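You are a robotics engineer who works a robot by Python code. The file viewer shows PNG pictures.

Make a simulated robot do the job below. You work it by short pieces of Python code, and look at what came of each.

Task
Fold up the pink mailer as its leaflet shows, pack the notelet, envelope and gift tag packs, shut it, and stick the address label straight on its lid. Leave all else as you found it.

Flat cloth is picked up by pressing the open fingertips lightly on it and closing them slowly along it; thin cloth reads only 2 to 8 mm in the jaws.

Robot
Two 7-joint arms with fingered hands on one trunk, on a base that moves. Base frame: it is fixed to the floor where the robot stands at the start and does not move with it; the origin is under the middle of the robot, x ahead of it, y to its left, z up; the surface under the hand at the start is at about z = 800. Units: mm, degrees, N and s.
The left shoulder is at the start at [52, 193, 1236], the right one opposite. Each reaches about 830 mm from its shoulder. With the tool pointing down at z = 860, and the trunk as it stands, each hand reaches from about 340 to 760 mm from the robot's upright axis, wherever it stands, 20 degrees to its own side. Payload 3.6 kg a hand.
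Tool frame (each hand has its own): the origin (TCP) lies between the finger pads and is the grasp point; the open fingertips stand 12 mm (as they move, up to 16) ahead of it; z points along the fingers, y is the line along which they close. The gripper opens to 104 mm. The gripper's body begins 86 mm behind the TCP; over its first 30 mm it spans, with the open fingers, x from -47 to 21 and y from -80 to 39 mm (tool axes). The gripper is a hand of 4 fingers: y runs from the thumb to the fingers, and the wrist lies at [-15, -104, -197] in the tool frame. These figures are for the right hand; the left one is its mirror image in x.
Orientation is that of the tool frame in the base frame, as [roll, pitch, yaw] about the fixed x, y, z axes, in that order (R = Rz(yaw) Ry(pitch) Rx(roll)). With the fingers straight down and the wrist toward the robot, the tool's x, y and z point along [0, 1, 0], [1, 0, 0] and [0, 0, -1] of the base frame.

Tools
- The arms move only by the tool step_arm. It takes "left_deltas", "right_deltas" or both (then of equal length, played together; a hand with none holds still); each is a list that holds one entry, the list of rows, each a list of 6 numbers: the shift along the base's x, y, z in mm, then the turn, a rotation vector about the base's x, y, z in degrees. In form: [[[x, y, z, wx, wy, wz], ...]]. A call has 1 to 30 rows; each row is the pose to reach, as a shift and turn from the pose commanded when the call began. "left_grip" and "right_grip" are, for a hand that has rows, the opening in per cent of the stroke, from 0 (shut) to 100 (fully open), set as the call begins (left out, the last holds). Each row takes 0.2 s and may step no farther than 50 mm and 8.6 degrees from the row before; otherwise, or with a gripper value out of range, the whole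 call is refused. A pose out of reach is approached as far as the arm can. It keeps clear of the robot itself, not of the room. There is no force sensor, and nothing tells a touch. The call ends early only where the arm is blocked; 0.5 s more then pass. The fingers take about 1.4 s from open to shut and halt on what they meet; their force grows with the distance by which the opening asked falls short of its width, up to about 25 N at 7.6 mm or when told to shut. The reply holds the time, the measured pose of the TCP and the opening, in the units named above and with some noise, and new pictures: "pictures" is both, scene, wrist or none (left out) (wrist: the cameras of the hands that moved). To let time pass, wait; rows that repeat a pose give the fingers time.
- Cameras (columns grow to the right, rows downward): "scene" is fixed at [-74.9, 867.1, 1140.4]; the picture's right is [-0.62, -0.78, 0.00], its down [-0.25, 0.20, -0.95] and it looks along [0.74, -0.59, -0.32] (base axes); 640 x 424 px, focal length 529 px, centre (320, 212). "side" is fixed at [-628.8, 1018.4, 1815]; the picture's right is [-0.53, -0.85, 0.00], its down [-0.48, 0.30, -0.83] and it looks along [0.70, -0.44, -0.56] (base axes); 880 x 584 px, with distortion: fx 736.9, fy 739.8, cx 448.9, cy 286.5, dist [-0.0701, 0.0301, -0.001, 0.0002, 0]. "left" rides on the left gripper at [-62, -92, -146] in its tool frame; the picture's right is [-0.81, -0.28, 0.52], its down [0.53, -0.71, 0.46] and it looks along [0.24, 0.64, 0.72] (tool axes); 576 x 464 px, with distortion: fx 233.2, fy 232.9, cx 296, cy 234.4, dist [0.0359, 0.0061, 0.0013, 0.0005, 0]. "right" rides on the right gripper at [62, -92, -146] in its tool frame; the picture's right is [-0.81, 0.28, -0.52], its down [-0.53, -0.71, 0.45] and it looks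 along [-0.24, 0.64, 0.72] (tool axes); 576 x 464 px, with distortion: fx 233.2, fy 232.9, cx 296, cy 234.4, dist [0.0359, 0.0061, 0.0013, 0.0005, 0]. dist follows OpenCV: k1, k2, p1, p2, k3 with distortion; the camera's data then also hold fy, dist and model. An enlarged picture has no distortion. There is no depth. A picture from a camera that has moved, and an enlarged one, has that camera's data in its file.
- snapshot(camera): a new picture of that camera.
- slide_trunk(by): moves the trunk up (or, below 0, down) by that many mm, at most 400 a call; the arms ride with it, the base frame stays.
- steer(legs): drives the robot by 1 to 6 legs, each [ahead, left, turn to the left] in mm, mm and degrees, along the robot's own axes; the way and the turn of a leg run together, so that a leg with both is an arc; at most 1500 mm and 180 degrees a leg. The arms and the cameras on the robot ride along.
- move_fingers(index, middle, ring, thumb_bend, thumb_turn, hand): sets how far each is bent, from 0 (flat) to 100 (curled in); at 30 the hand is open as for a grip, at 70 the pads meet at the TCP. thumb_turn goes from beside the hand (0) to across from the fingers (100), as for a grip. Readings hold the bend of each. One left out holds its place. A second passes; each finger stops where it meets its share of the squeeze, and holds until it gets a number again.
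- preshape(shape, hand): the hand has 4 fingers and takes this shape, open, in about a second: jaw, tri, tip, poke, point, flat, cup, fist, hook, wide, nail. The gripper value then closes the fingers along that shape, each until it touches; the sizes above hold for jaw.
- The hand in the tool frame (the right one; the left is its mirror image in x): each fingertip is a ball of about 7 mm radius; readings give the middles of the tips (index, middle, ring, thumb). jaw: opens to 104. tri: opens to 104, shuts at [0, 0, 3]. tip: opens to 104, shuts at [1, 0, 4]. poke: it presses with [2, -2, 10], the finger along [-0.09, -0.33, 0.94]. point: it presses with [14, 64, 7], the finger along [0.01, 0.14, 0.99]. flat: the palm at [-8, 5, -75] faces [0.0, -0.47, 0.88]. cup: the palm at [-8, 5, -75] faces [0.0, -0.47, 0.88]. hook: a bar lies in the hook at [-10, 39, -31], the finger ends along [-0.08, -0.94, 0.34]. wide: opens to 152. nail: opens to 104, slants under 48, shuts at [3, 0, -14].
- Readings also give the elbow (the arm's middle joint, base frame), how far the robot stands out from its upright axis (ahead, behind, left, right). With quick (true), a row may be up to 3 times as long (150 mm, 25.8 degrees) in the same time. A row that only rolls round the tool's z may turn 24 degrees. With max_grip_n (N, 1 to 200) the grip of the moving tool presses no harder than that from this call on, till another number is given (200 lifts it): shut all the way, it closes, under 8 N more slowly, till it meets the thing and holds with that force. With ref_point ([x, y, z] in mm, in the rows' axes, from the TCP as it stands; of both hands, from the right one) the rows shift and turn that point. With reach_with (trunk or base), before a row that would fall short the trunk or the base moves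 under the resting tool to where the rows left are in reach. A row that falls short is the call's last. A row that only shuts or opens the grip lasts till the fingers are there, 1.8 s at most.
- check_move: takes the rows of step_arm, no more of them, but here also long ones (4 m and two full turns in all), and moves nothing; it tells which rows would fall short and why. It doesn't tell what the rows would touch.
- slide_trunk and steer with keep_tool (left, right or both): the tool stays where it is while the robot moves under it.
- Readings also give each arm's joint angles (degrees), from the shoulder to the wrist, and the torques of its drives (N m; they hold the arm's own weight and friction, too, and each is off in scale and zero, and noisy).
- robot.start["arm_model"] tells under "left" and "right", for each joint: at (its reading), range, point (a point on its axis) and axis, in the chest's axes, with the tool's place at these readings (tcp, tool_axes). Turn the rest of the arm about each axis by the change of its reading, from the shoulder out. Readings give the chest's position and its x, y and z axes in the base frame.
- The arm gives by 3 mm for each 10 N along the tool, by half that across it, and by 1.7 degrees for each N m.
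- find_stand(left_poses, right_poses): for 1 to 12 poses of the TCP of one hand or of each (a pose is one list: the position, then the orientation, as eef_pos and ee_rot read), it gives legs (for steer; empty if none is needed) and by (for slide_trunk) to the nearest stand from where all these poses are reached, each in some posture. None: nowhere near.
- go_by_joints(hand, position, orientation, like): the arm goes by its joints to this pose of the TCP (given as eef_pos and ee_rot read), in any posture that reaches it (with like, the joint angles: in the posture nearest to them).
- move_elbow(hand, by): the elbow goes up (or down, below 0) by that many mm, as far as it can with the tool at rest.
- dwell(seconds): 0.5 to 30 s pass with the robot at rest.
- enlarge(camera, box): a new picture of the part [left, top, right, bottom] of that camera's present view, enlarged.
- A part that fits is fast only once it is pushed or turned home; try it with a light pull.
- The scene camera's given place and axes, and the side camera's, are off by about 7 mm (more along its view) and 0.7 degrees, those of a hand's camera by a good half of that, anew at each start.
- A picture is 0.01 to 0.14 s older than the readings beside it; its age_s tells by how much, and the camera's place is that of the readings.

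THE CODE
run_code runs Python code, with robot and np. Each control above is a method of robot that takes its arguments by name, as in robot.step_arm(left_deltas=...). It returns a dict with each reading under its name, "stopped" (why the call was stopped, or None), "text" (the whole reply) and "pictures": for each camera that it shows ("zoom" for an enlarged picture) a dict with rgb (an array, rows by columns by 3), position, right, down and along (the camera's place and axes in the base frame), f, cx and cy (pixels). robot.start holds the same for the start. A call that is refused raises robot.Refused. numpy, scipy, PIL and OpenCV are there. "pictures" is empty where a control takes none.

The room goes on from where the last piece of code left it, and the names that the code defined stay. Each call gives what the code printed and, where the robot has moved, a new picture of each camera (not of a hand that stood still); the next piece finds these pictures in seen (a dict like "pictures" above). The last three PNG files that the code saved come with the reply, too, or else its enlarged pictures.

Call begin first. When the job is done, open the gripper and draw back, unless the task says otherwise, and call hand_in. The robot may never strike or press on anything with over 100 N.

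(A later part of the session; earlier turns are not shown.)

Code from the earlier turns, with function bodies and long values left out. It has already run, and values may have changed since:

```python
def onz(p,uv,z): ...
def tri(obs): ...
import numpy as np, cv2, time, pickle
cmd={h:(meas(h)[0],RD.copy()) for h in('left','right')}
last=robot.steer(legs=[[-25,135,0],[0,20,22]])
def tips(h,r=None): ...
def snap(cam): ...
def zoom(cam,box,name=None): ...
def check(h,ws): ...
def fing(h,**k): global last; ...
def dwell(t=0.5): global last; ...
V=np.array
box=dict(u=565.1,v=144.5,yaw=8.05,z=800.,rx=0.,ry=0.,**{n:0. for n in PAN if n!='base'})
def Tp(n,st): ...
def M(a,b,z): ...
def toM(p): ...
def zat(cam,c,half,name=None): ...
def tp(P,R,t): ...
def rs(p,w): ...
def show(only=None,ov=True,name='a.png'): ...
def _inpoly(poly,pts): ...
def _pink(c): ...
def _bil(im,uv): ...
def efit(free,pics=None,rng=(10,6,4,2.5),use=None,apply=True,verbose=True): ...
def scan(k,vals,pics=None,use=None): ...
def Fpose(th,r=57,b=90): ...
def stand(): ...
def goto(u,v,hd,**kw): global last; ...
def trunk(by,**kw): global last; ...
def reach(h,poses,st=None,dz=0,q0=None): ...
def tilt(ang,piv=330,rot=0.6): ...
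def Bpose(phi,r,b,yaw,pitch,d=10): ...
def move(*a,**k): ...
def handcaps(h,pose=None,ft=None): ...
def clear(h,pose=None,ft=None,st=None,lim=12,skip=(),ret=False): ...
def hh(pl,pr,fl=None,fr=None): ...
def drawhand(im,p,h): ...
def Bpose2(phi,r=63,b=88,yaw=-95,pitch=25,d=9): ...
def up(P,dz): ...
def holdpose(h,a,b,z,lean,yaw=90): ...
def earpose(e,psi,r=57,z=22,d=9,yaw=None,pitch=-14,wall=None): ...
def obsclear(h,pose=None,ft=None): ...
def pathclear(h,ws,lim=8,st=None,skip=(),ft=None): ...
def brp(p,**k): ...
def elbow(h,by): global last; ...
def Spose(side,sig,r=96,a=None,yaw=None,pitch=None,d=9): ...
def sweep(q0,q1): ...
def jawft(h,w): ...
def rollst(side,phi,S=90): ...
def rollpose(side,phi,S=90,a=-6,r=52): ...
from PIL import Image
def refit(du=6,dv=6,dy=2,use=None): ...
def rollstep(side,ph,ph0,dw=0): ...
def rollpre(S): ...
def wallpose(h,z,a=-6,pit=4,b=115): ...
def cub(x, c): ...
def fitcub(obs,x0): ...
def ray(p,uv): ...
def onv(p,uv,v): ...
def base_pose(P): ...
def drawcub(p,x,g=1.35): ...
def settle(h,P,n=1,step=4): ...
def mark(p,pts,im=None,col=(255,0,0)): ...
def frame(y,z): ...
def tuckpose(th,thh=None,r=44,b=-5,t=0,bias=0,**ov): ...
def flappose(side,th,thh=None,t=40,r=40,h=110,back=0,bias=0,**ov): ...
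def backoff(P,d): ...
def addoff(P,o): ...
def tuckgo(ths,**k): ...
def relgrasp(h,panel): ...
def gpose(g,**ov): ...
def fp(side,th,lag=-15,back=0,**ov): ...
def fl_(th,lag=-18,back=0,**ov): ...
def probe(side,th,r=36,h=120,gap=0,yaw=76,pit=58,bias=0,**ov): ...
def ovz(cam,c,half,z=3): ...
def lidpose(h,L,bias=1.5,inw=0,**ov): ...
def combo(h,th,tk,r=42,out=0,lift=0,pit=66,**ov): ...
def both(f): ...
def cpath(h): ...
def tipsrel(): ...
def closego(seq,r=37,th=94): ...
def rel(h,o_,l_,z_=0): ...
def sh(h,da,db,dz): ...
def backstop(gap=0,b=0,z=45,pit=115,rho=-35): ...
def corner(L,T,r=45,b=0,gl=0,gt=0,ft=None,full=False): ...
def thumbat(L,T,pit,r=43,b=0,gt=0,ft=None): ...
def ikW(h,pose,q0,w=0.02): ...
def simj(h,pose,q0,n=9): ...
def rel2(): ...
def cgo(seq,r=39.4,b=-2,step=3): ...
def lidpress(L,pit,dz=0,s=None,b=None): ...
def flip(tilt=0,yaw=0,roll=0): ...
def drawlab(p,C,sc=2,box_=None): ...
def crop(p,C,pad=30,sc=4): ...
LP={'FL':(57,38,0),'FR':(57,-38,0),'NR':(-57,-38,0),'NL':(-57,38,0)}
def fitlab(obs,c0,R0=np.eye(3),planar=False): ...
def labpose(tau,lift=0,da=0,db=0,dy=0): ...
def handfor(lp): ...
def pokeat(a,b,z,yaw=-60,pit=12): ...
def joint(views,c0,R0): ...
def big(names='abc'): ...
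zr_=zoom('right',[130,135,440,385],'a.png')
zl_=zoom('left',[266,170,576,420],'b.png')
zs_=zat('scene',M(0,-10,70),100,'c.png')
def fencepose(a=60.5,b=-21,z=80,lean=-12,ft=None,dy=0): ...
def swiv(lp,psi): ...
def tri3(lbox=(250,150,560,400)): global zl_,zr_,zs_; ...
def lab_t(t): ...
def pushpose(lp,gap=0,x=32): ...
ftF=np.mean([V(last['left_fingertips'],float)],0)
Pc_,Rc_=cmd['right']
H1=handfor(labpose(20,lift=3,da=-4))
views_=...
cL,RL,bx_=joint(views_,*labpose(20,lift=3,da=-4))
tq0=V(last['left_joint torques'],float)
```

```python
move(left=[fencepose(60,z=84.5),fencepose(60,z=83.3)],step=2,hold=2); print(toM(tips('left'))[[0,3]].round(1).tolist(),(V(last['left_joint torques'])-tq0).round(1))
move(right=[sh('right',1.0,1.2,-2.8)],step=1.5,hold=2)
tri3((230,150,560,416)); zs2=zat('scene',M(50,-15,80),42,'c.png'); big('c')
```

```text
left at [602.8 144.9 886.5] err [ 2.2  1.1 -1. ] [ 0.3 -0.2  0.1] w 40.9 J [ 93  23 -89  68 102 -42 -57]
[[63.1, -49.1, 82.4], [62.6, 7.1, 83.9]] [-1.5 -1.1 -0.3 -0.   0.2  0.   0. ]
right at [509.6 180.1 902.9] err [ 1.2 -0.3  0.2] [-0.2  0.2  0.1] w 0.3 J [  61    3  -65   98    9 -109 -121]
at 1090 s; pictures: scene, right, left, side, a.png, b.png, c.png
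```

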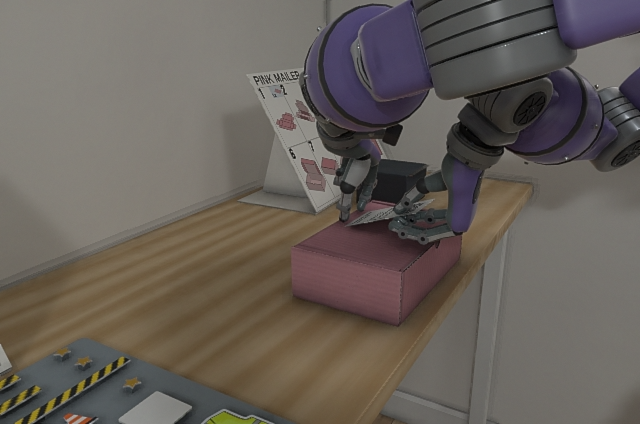

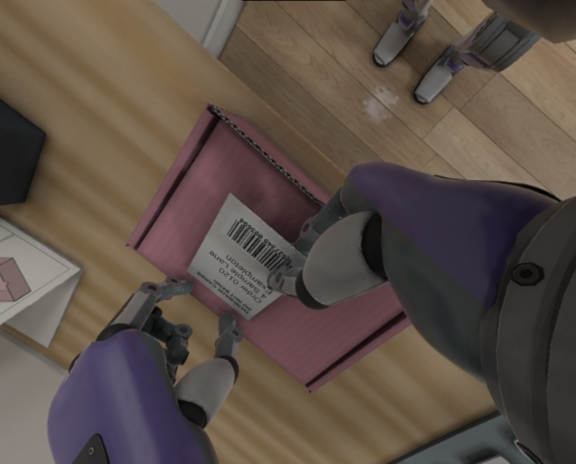

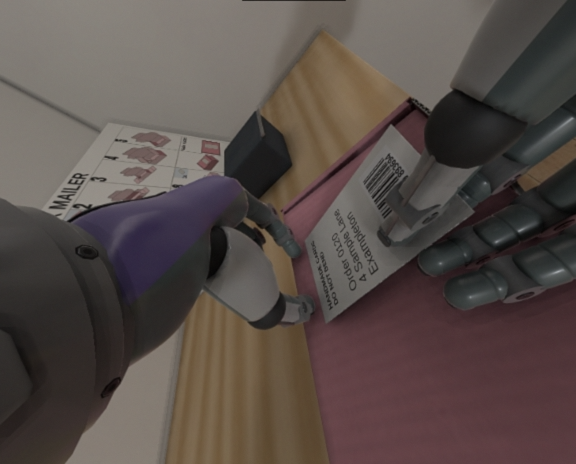

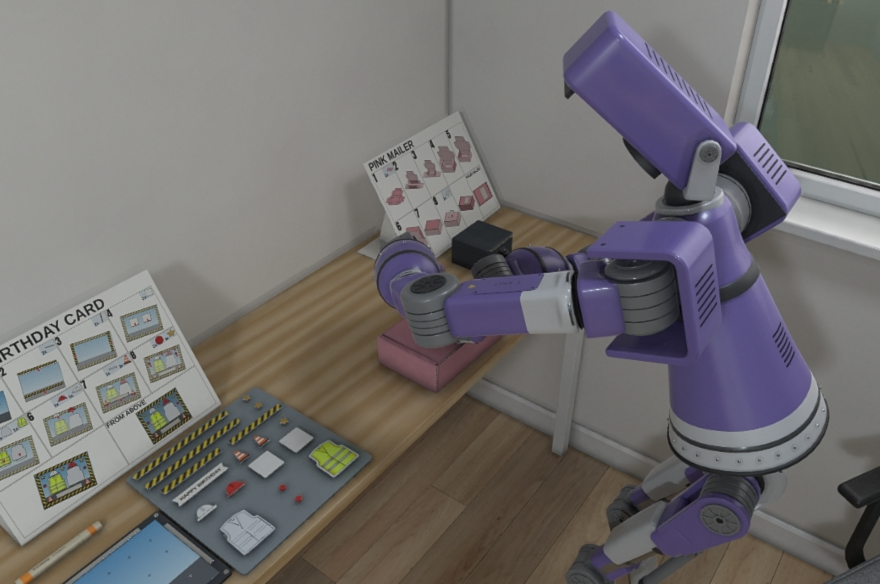

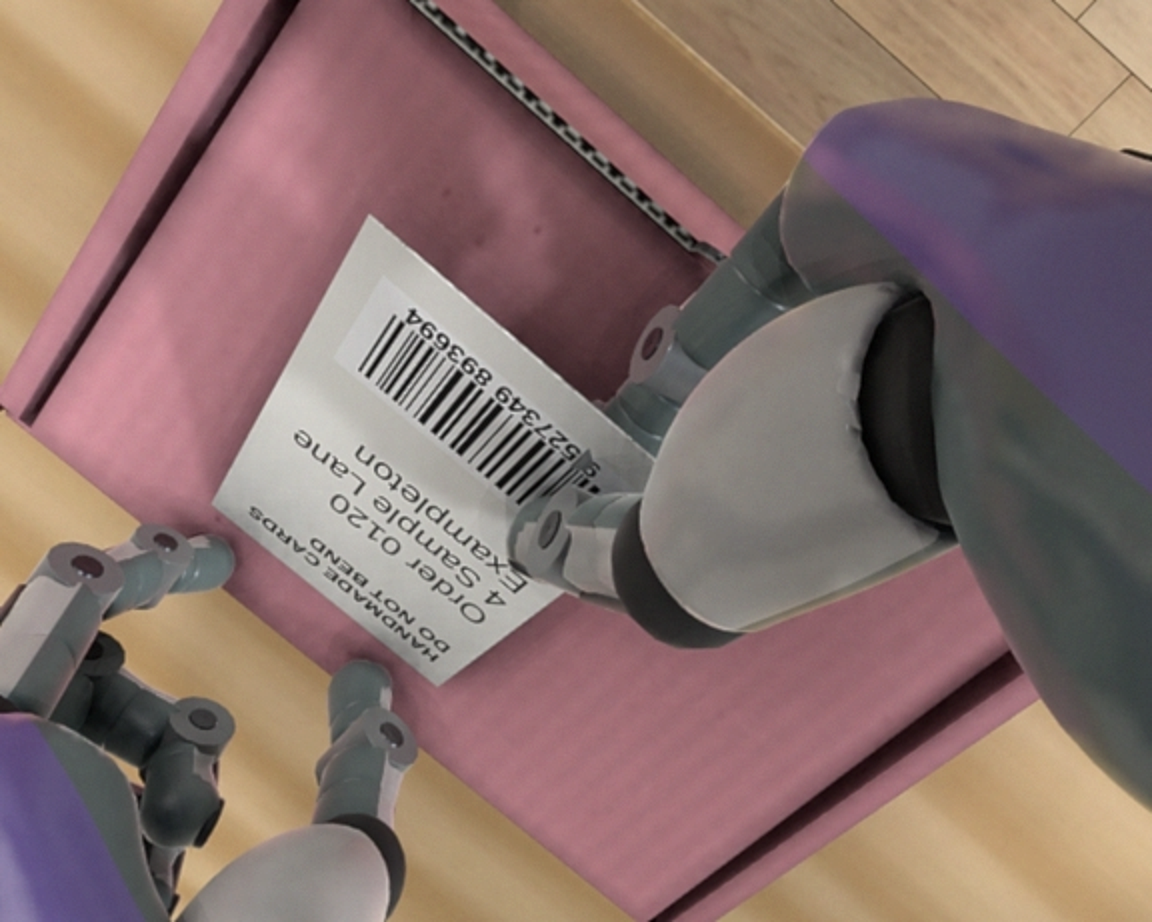

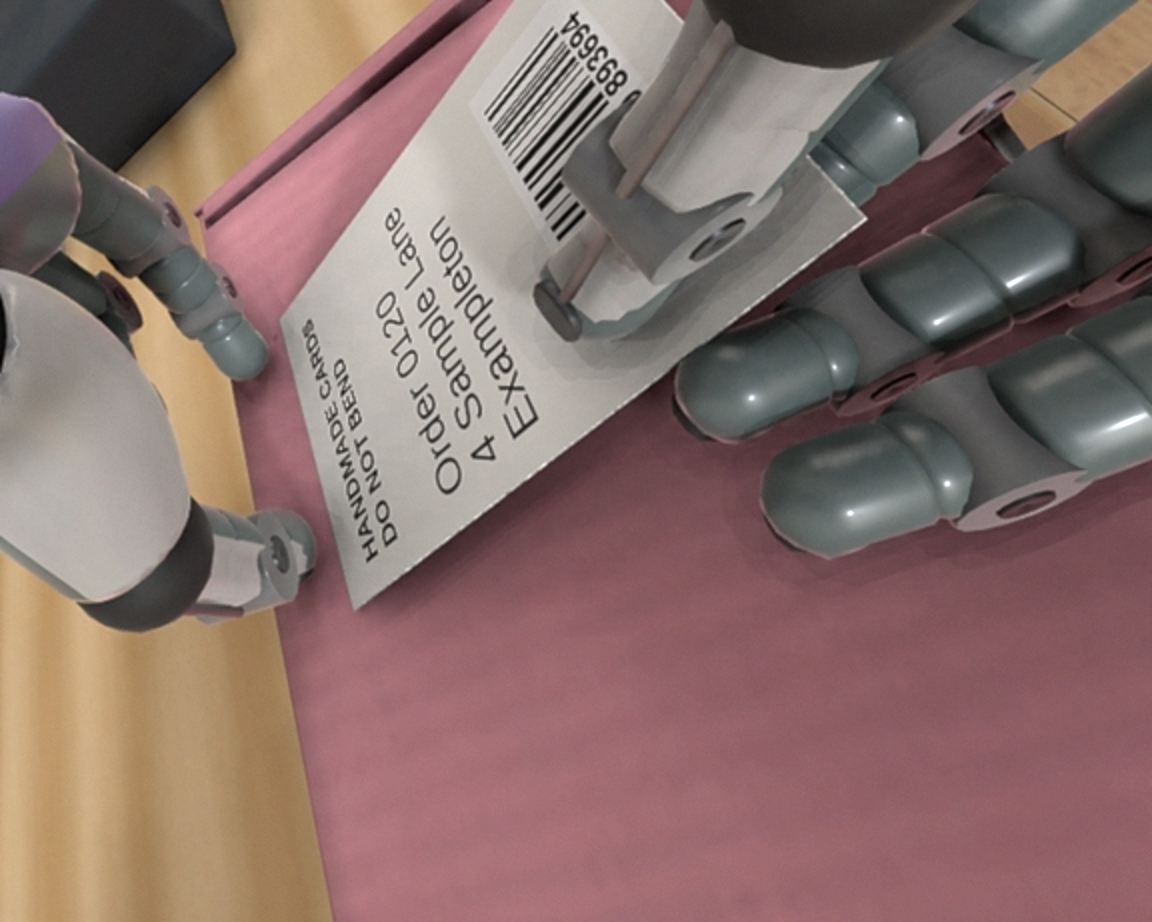

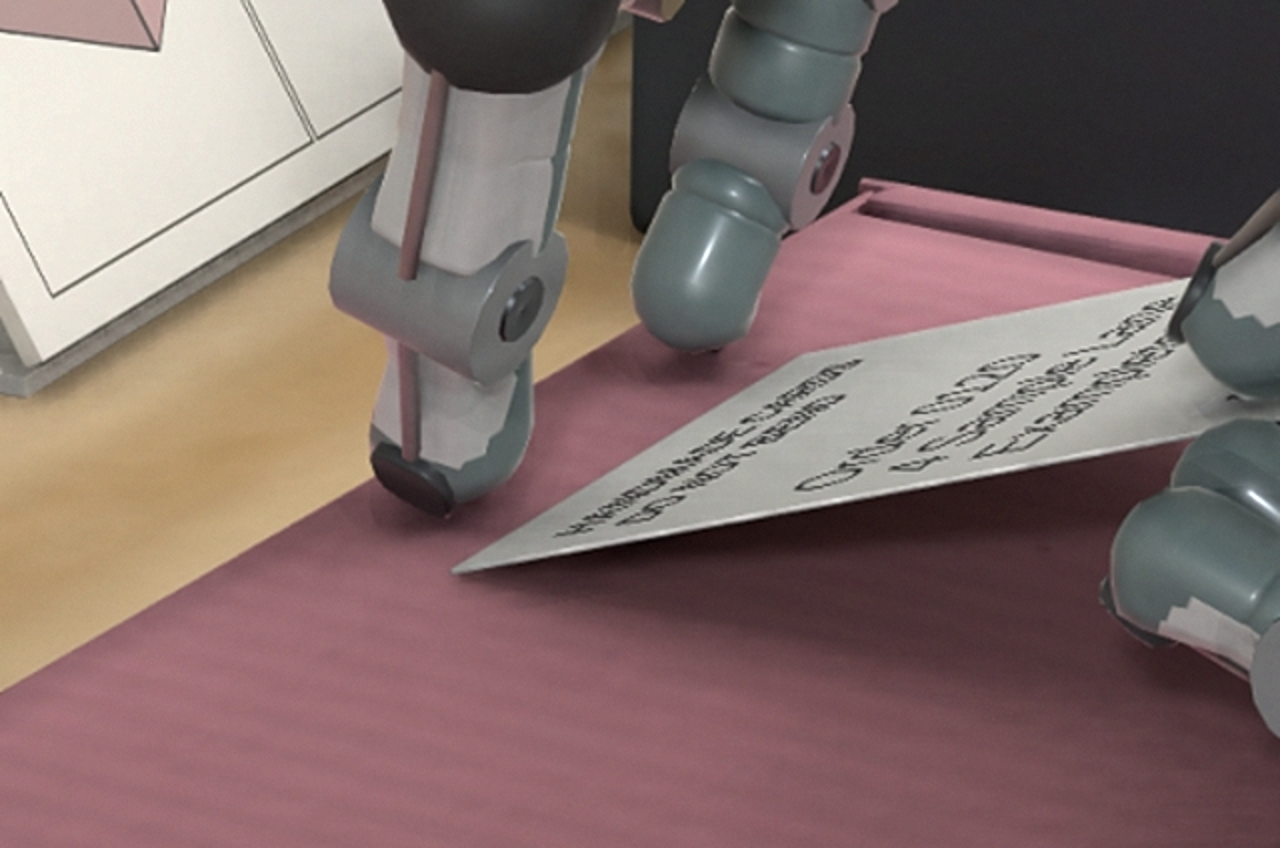

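```python
views_=[(zr_,2,dict(NR=(370,213),FR=(212,503),FL=(438,687))),
        (zl_,2,dict(BR=(194,213),NL=(867,219),FR=(280,318),FL=(356,611))),
        (zs_,2,dict(BL=(61,529),FLb=(736,686),BR=(556,244))),
        (zs2,2,dict(BR=(862,180),FL=(452,574),FR=(803,355)))]
cL,RL,bx_=joint(views_,cL,RL); print(bx_)
h2=lambda uv:(V(uv,float)+.5)/2-.5
print('nail on lid',toM(onz(zs2,h2((449,515)),873.7)),toM(onz(zs2,h2((712,350)),873.7)),'label far',toM(onz(zs2,h2((452,574)),874)),toM(onz(zs2,h2((803,355)),874)))
print('index',toM(tri([(zr_,h2((207,562))),(zl_,h2((241,352))),(zs2,h2((694,290)))])[0]),'thumb',toM(tri([(zr_,h2((360,690))),(zs2,h2((468,440)))])[0]))
print(toM(tips('left'))[[0,3]].round(1).tolist(), last['left_fingertips'],toM(cL+RL@V([57,38,0])),toM(cL+RL@V([57,-38,0])))
```

```text
res mm [-0.   0.1 -0.1 -0.   0.1 -0.1 -0.1 -0.   0.1 -0.   0.1  0.3 -0.1 -0.2  0.1 -0.  -0.   0.3 -0.  -0.1  0.   0.1 -0.1 -0.1  0.1 -0. ]
box d [-1.2  1.5 -0.  -0.1 -1.   0.6] cams [ 0.1 -0.1 -0.  -0.2  0.2  0.2  0.   0.1 -0.   0.3  0.1 -0.2 -0.   0.1 -0.   0.1 -0.3  0.6 -0.   0.  -0.  -0.1 -0.  -0.1]
{'FL': [55.5, 15.9, 73.6], 'FR': [55.5, -60.1, 73.9], 'NR': [-51.7, -59.9, 112.9], 'NL': [-51.7, 16.1, 112.6]} rpy [-0.3 20.  -0.1]
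{'u': 537.4699223775996, 'v': 169.22995769607638, 'yaw': -2.0944220747242825}
nail on lid [[62.   2.7 73.7]] [[ 63.2 -56.4  73.7]] label far [[53.1 18.1 74. ]] [[ 53.9 -59.   74. ]]
index [ 61.6 -48.5  83. ] thumb [61.3  2.  82.6]
[[62.9, -49.2, 82.6], [63.0, 2.5, 83.3]] [[-5.6, 28.1, 4.2], [8.6, -3.8, -46.4], [24.5, -6.7, -55.0], [0.1, -23.3, 2.5]] [54.2 17.4 73.6] [ 54.2 -58.6  73.9]
at 1090 s; pictures: none, as the robot has not moved
```

```python
move(left=[fencepose(60,z=89)],step=3,hold=1)
fing('left',thumb_bend=52,index=54); dwell(0.5); ftF=V(last['left_fingertips'],float); print(ftF[[0,3]])
move(left=[fencepose(56,b=-18,z=89)],step=2,hold=2); print(toM(tips('left'))[[0,3]].round(1).tolist()); tq0=V(last['left_joint torques'],float)
for z_ in (85.5,84.0):
    move(left=[fencepose(56,b=-18,z=z_)],step=2,hold=2,quiet=True); print(z_,toM(tips('left'))[[0,3]].round(1).tolist(),(V(last['left_joint torques'])-tq0).round(1))
zr_=zoom('right',[130,135,440,385],'a.png'); zl_=zoom('left',[230,150,560,416],'b.png'); zs2=zat('scene',M(50,-15,80),42,'c.png'); big()
```

```text
left at [602.7 143.7 891.5] err [ 2.2 -0.1 -1.7] [ 0.2 -0.1  0. ] w 45.3 J [ 93  24 -89  69 102 -43 -56]
left [54.0, 93.0, 95.0, 52.0, 100.0] [[-5.6, 28.1, 4.2], [8.6, -3.8, -46.4], [24.5, -6.7, -55.0], [-0.4, -31.7, 2.1]]
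[[ -5.6  28.1   4.2]
 [ -0.4 -31.7   2.1]]
left at [598.1 145.1 891.7] err [ 1.7 -1.1 -1.1] [ 0.4 -0.2 -0. ] w 44.6 J [ 93  25 -89  70 102 -43 -57]
[[57.8, -49.0, 87.7], [57.8, 11.1, 88.1]]
85.5 [[55.9, -48.8, 84.3], [56.0, 11.3, 84.7]] [ 0.2  0.3  0.   0.1 -0.   0.   0.1]
84.0 [[57.2, -48.0, 82.8], [58.5, 11.8, 84.0]] [-0.2  0.   0.3 -0.2  0.1  0.  -0. ]
at 1096 s; pictures: scene, left, side, a.png, b.png, c.png
```

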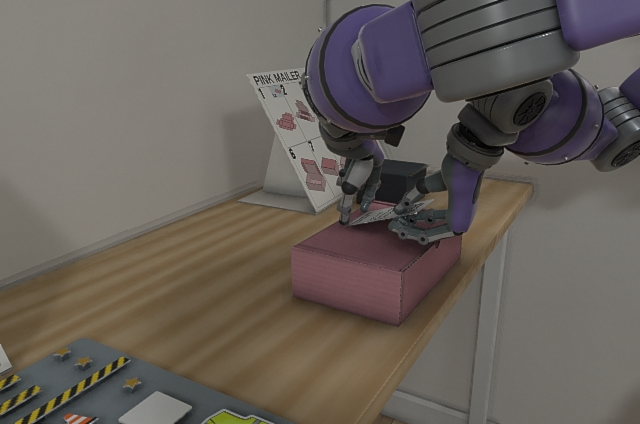

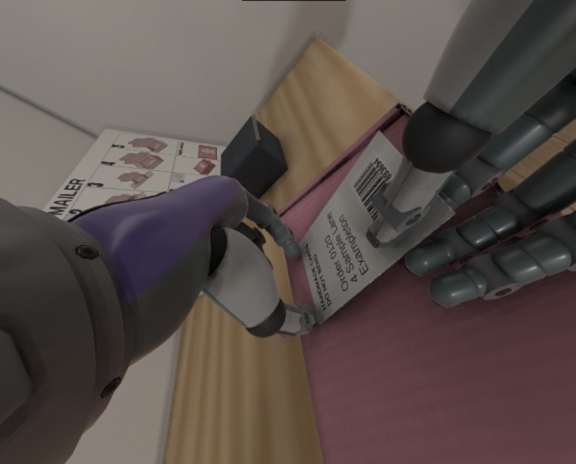

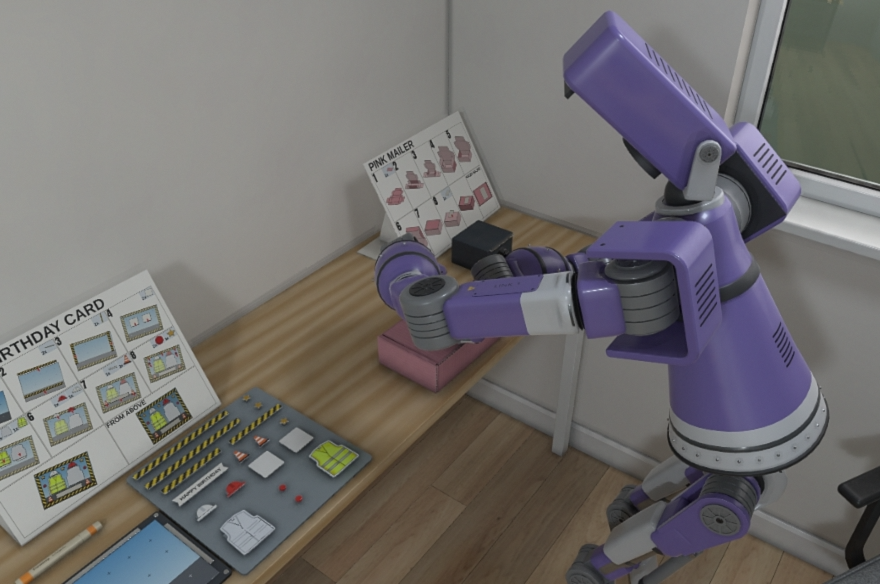

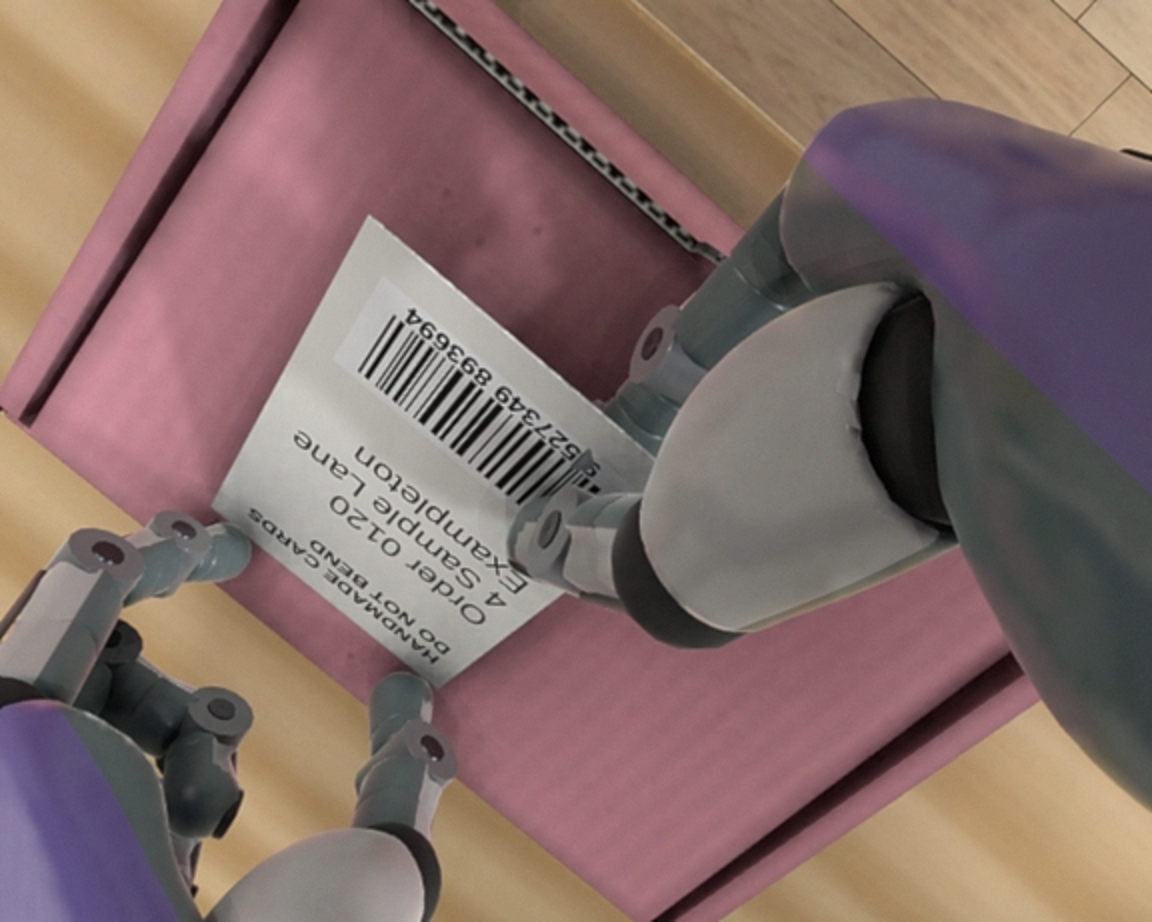

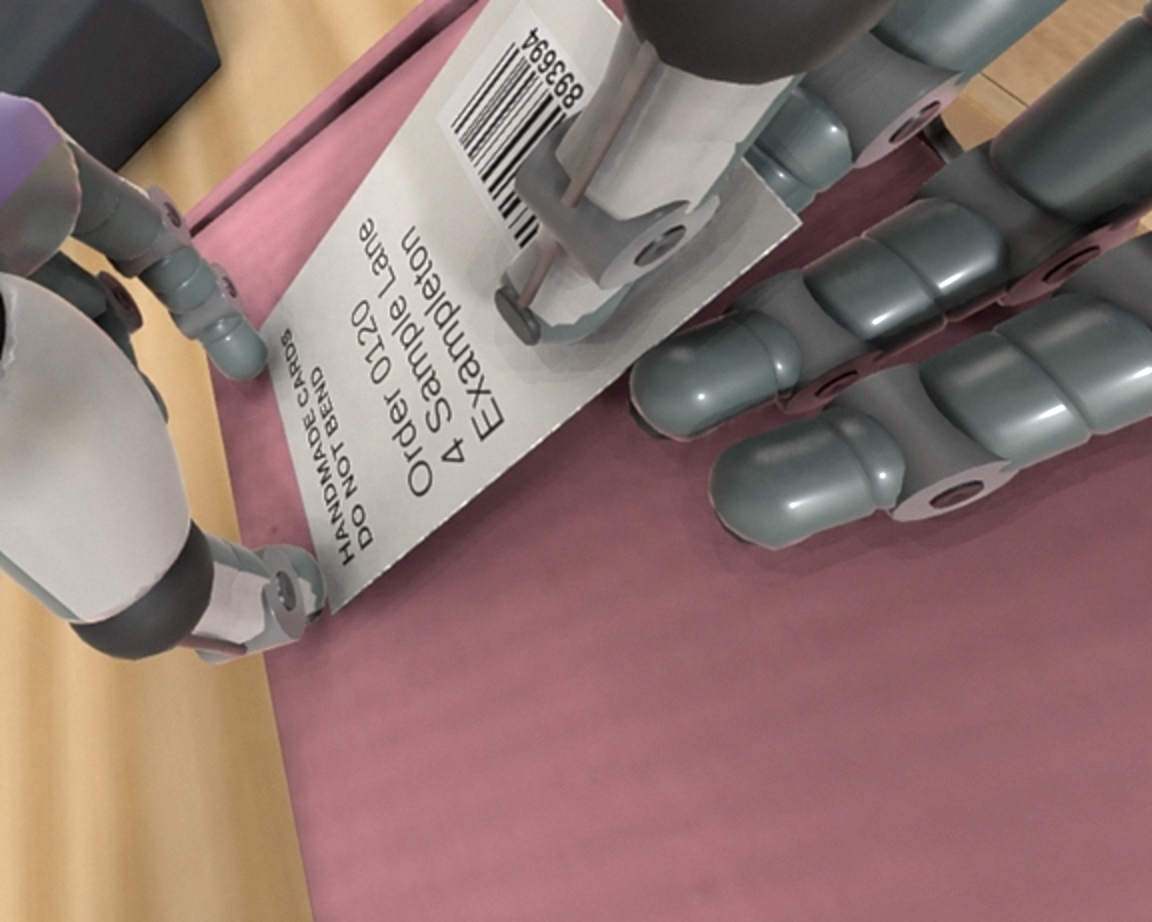

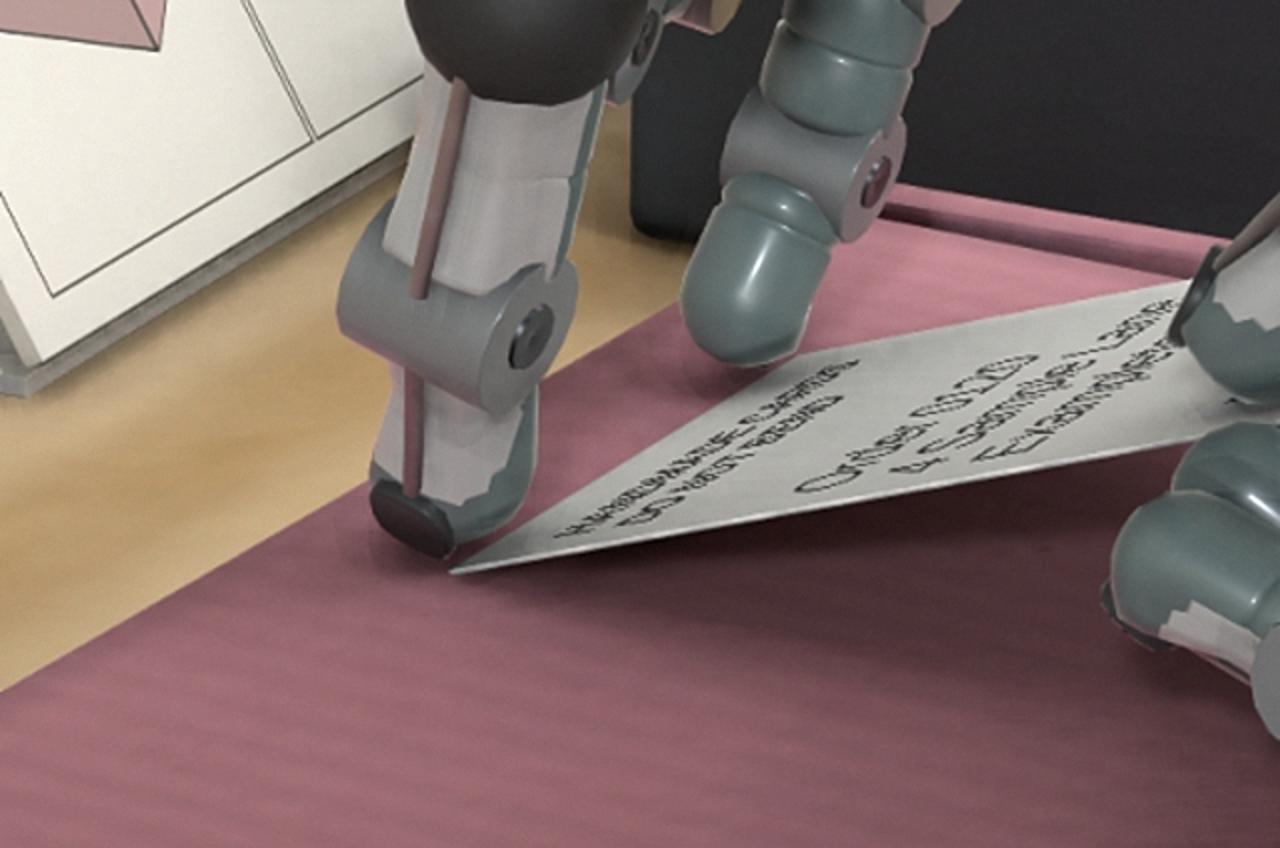

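```python
move(left=[fencepose(56,b=-18,z=82.8)],step=2,hold=2,quiet=True); print(toM(tips('left'))[[0,3]].round(1).tolist(),(V(last['left_joint torques'])-tq0).round(1))
fing('right',thumb_bend=63); print(toM(tips('right')).round(1).tolist())
za_=snap('right')
move(right=[sh('right',-11.3,0,3.0)],step=2,hold=1)
print(toM(tips('right')).round(1).tolist())
tri3((230,150,560,416))
```

```text
[[57.6, -48.7, 82.4], [58.0, 12.3, 82.8]] [-0.4  1.3 -0.5 -0.3 -0.1  0.1 -0. ]
right [70.0, 72.0, 72.0, 64.0, 97.0] [[6.1, 1.8, 4.4], [-10.9, 1.7, 2.8], [-28.9, 0.6, 1.6], [8.0, -17.5, 3.3]]
[[-26.2, 4.6, 100.5], [-28.8, 21.3, 97.9], [-30.6, 39.2, 95.8], [-18.5, 6.9, 118.2]]
right at [496.5 179.6 906.6] err [-0.6 -1.2  0.9] [-0.3  0.2  0.1] w 5.1 J [  60    3  -65  100    9 -111 -120]
[[-39.1, 3.9, 104.3], [-41.6, 20.6, 101.7], [-43.5, 38.5, 99.6], [-30.3, 7.8, 122.8]]
at 1100 s; pictures: scene, right, left, side, a.png, b.png, c.png
```

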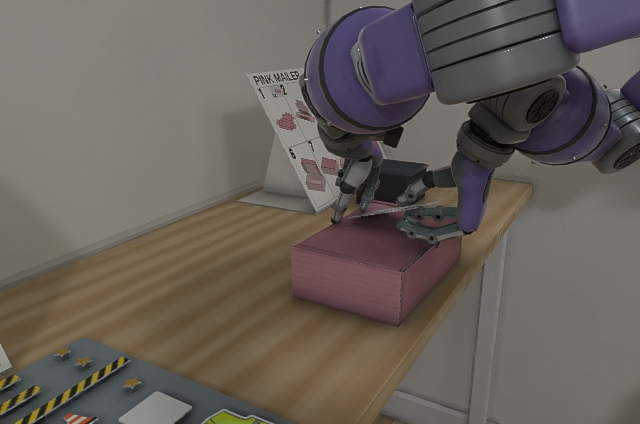

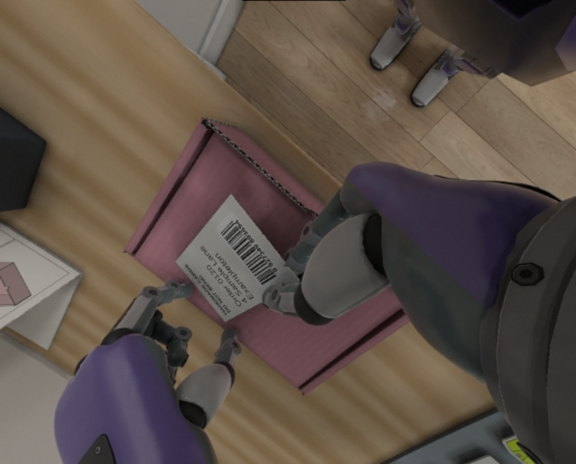

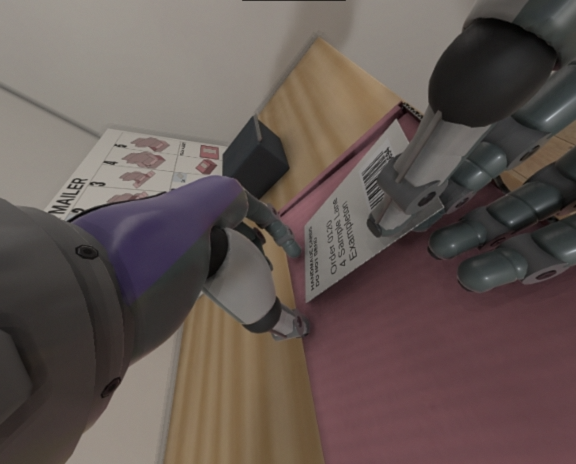

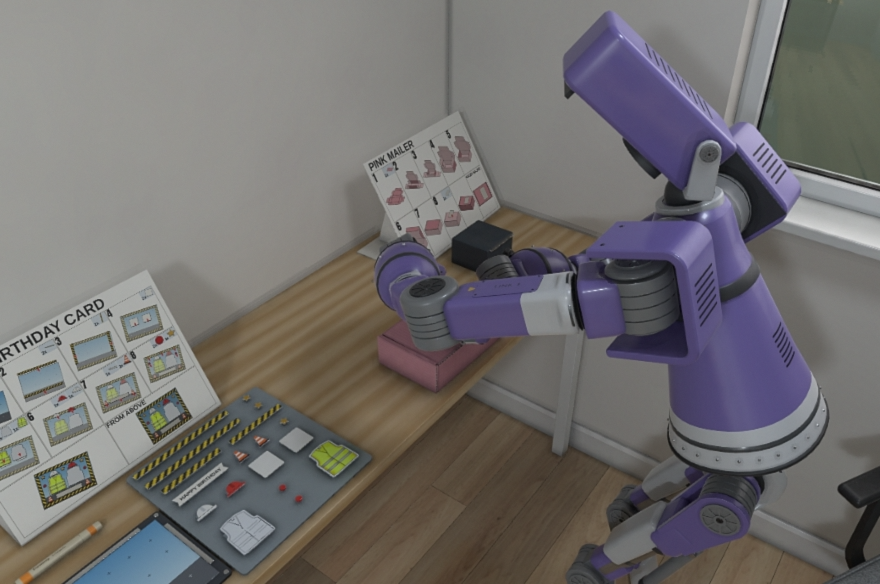

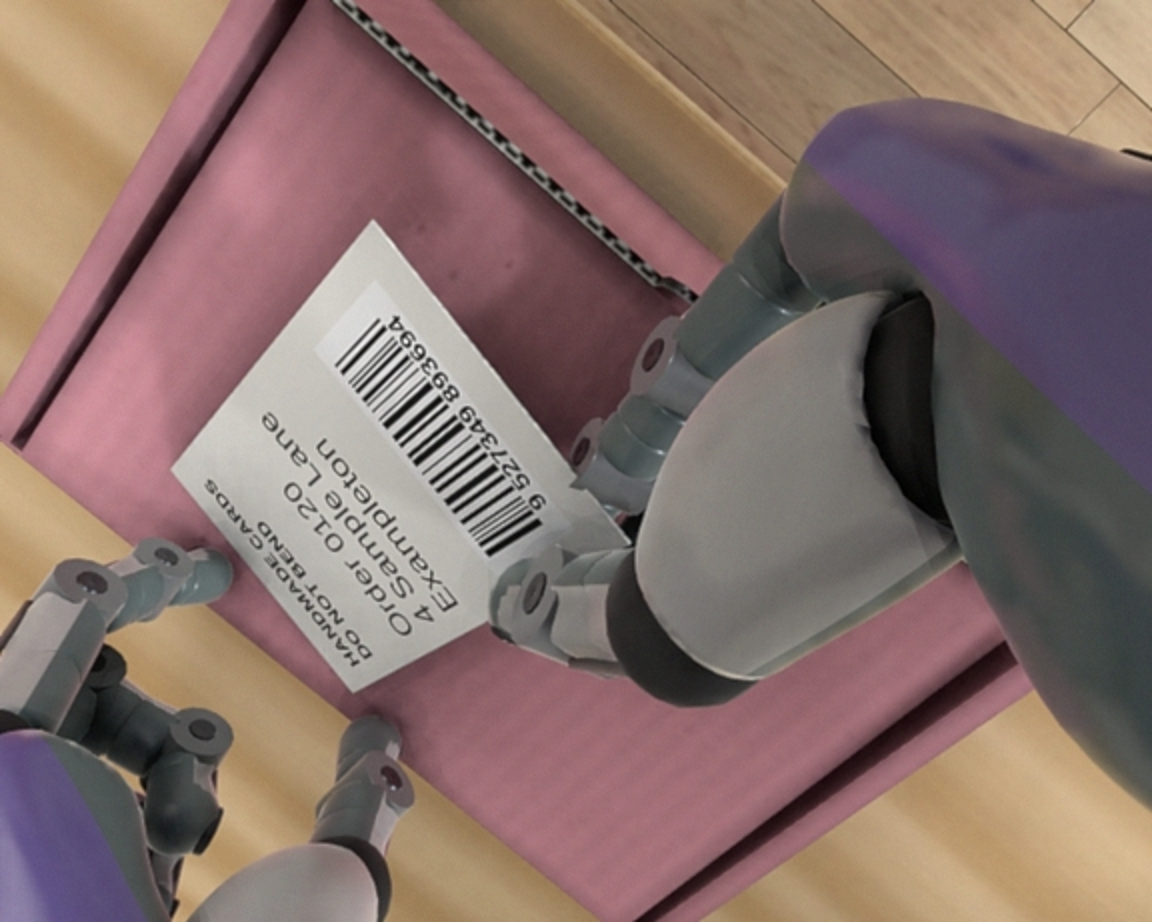

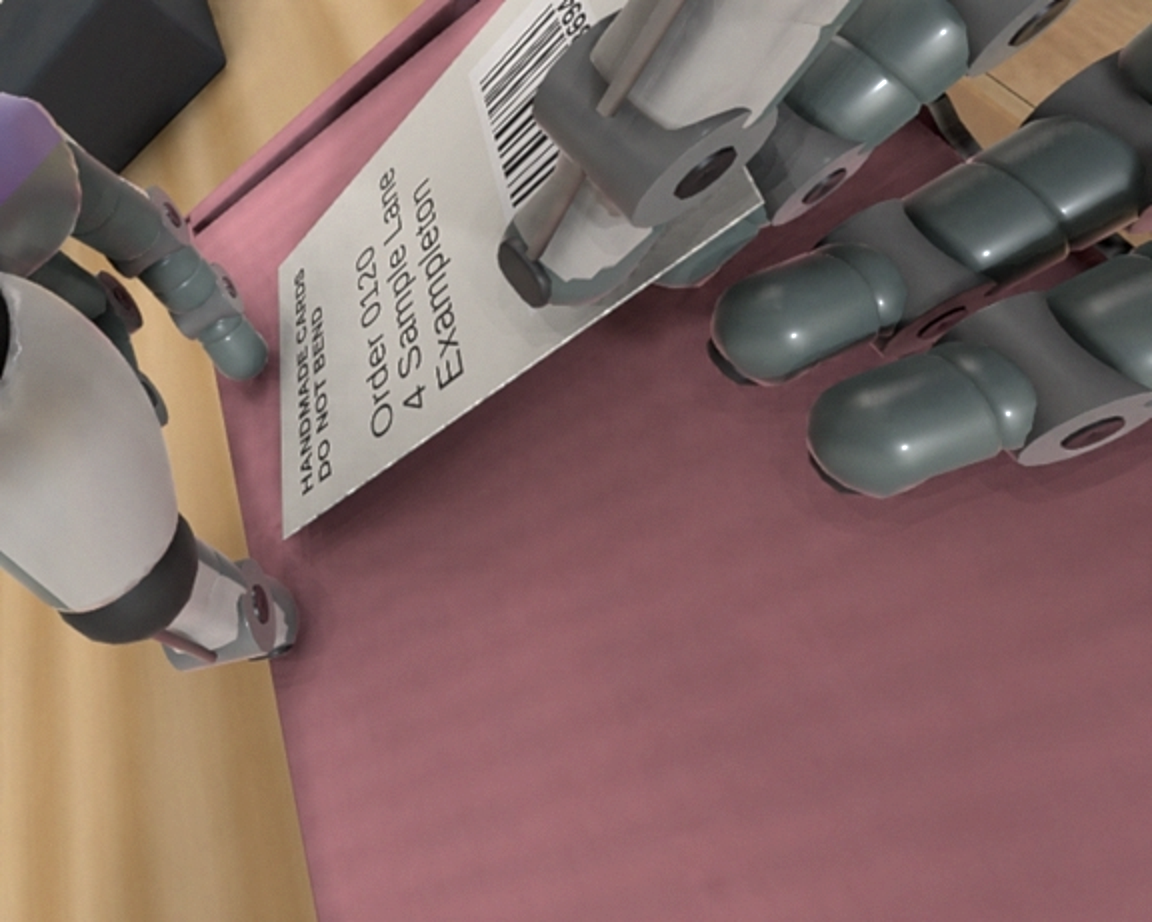

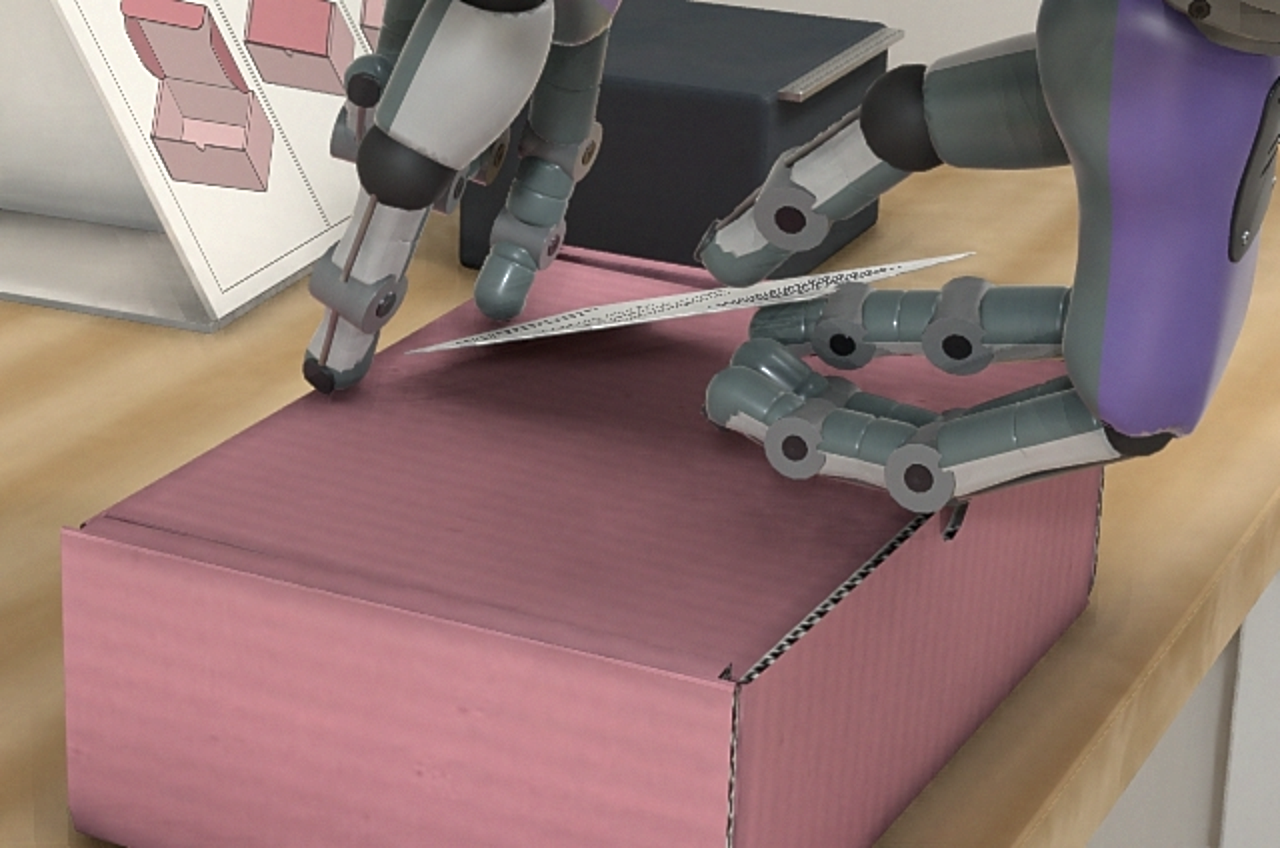

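```python
cL0,RL0=cL.copy(),RL.copy()
views_=[(zr_,2,dict(NR=(372,219),FR=(170,469),FL=(353,693))),
        (zl_,2,dict(NL=(763,203),FR=(278,265),FL=(283,540))),
        (zs_,2,dict(BL=(61,529),FLb=(736,686),FL=(404,353),NR=(977,252)))]
cL,RL,bx_=joint(views_,cL,RL); print(bx_)
print('tips in label frame',((tips('right')-cL)@RL).round(1),((tips('left')[[0,3]]-cL)@RL).round(1), toM(tips('left'))[[0,3]].round(1))
CC0=V([cL0+RL0@V(LP[k],float) for k in LP])
Image.fromarray(crop(za_,CC0,40,5)).save('a.png')
```

```text
res mm [ 0.   0.1 -0.1 -0.1  0.1  0.   0.1 -0.   0.   0.3 -0.1 -0.3 -0.  -0.   0.   0.  -0.1  0.1  0.1 -0.1]
box d [ 0.6 -2.7  0.6 -0.  -0.  -0. ] cams [ 0.   0.   0.  -0.  -0.2 -0.1 -0.1  0.1 -0.  -0.   0.3  0.2  0.  -0.1 -0.   0.1 -0.1 -0.1]
{'FL': [56.5, 4.6, 82.0], 'FR': [43.2, -69.8, 74.3], 'NR': [-63.7, -54.6, 110.7], 'NL': [-50.5, 19.9, 118.4]} rpy [ 6.2 18.6 -8.1]
{'u': 539.3072157010552, 'v': 164.96477881923872, 'yaw': -1.4774564057969515}
tips in label frame [[-40.7  25.9  -8.2]
 [-44.3  41.6 -13.8]
 [-47.6  58.6 -19. ]
 [-38.8  33.   11.3]] [[ 64.4 -10.8   9.1]
 [ 63.9  51.2   3.1]] [[ 58.9 -47.7  83.3]
 [ 66.7  14.1  84.1]]
at 1100 s; pictures: a.png
```

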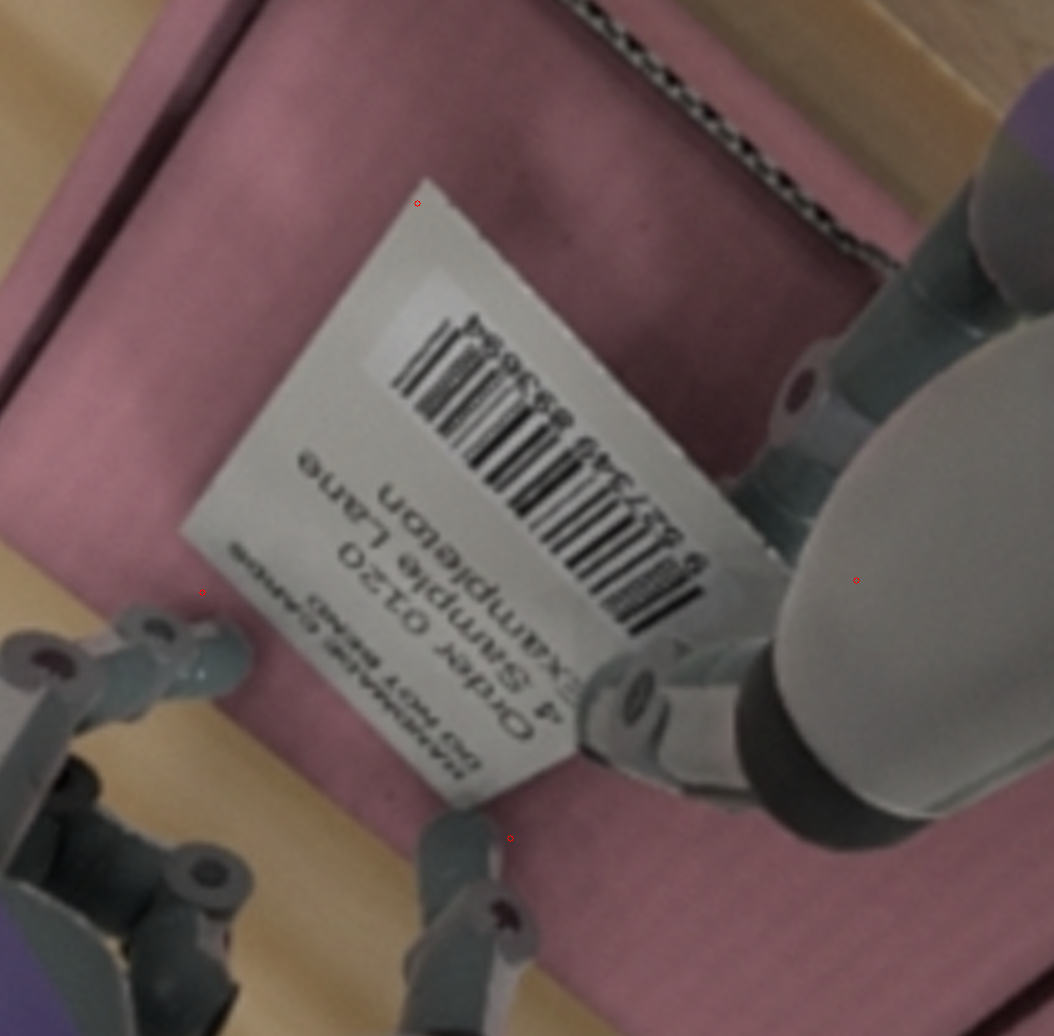

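```python
print(last['left_fingertips'],last['left_bend'],(V(last['left_joint torques'])-tq0).round(1), last['right_fingertips'],last['right_bend'])
tri3((230,150,560,416))
```

```text
[[-5.6, 28.1, 4.2], [8.6, -3.8, -46.4], [24.5, -6.7, -55.0], [7.7, -32.8, 3.0]] [54.0, 93.0, 95.0, 55.0, 100.0] [-1.2  0.6 -0.8  0.1  0.2 -0.4  0.1] [[6.1, 1.8, 4.4], [-10.9, 1.7, 2.8], [-28.9, 0.6, 1.6], [6.6, -19.0, 3.8]] [70.0, 72.0, 72.0, 63.0, 98.0]
at 1100 s; pictures: a.png, b.png, c.png
```

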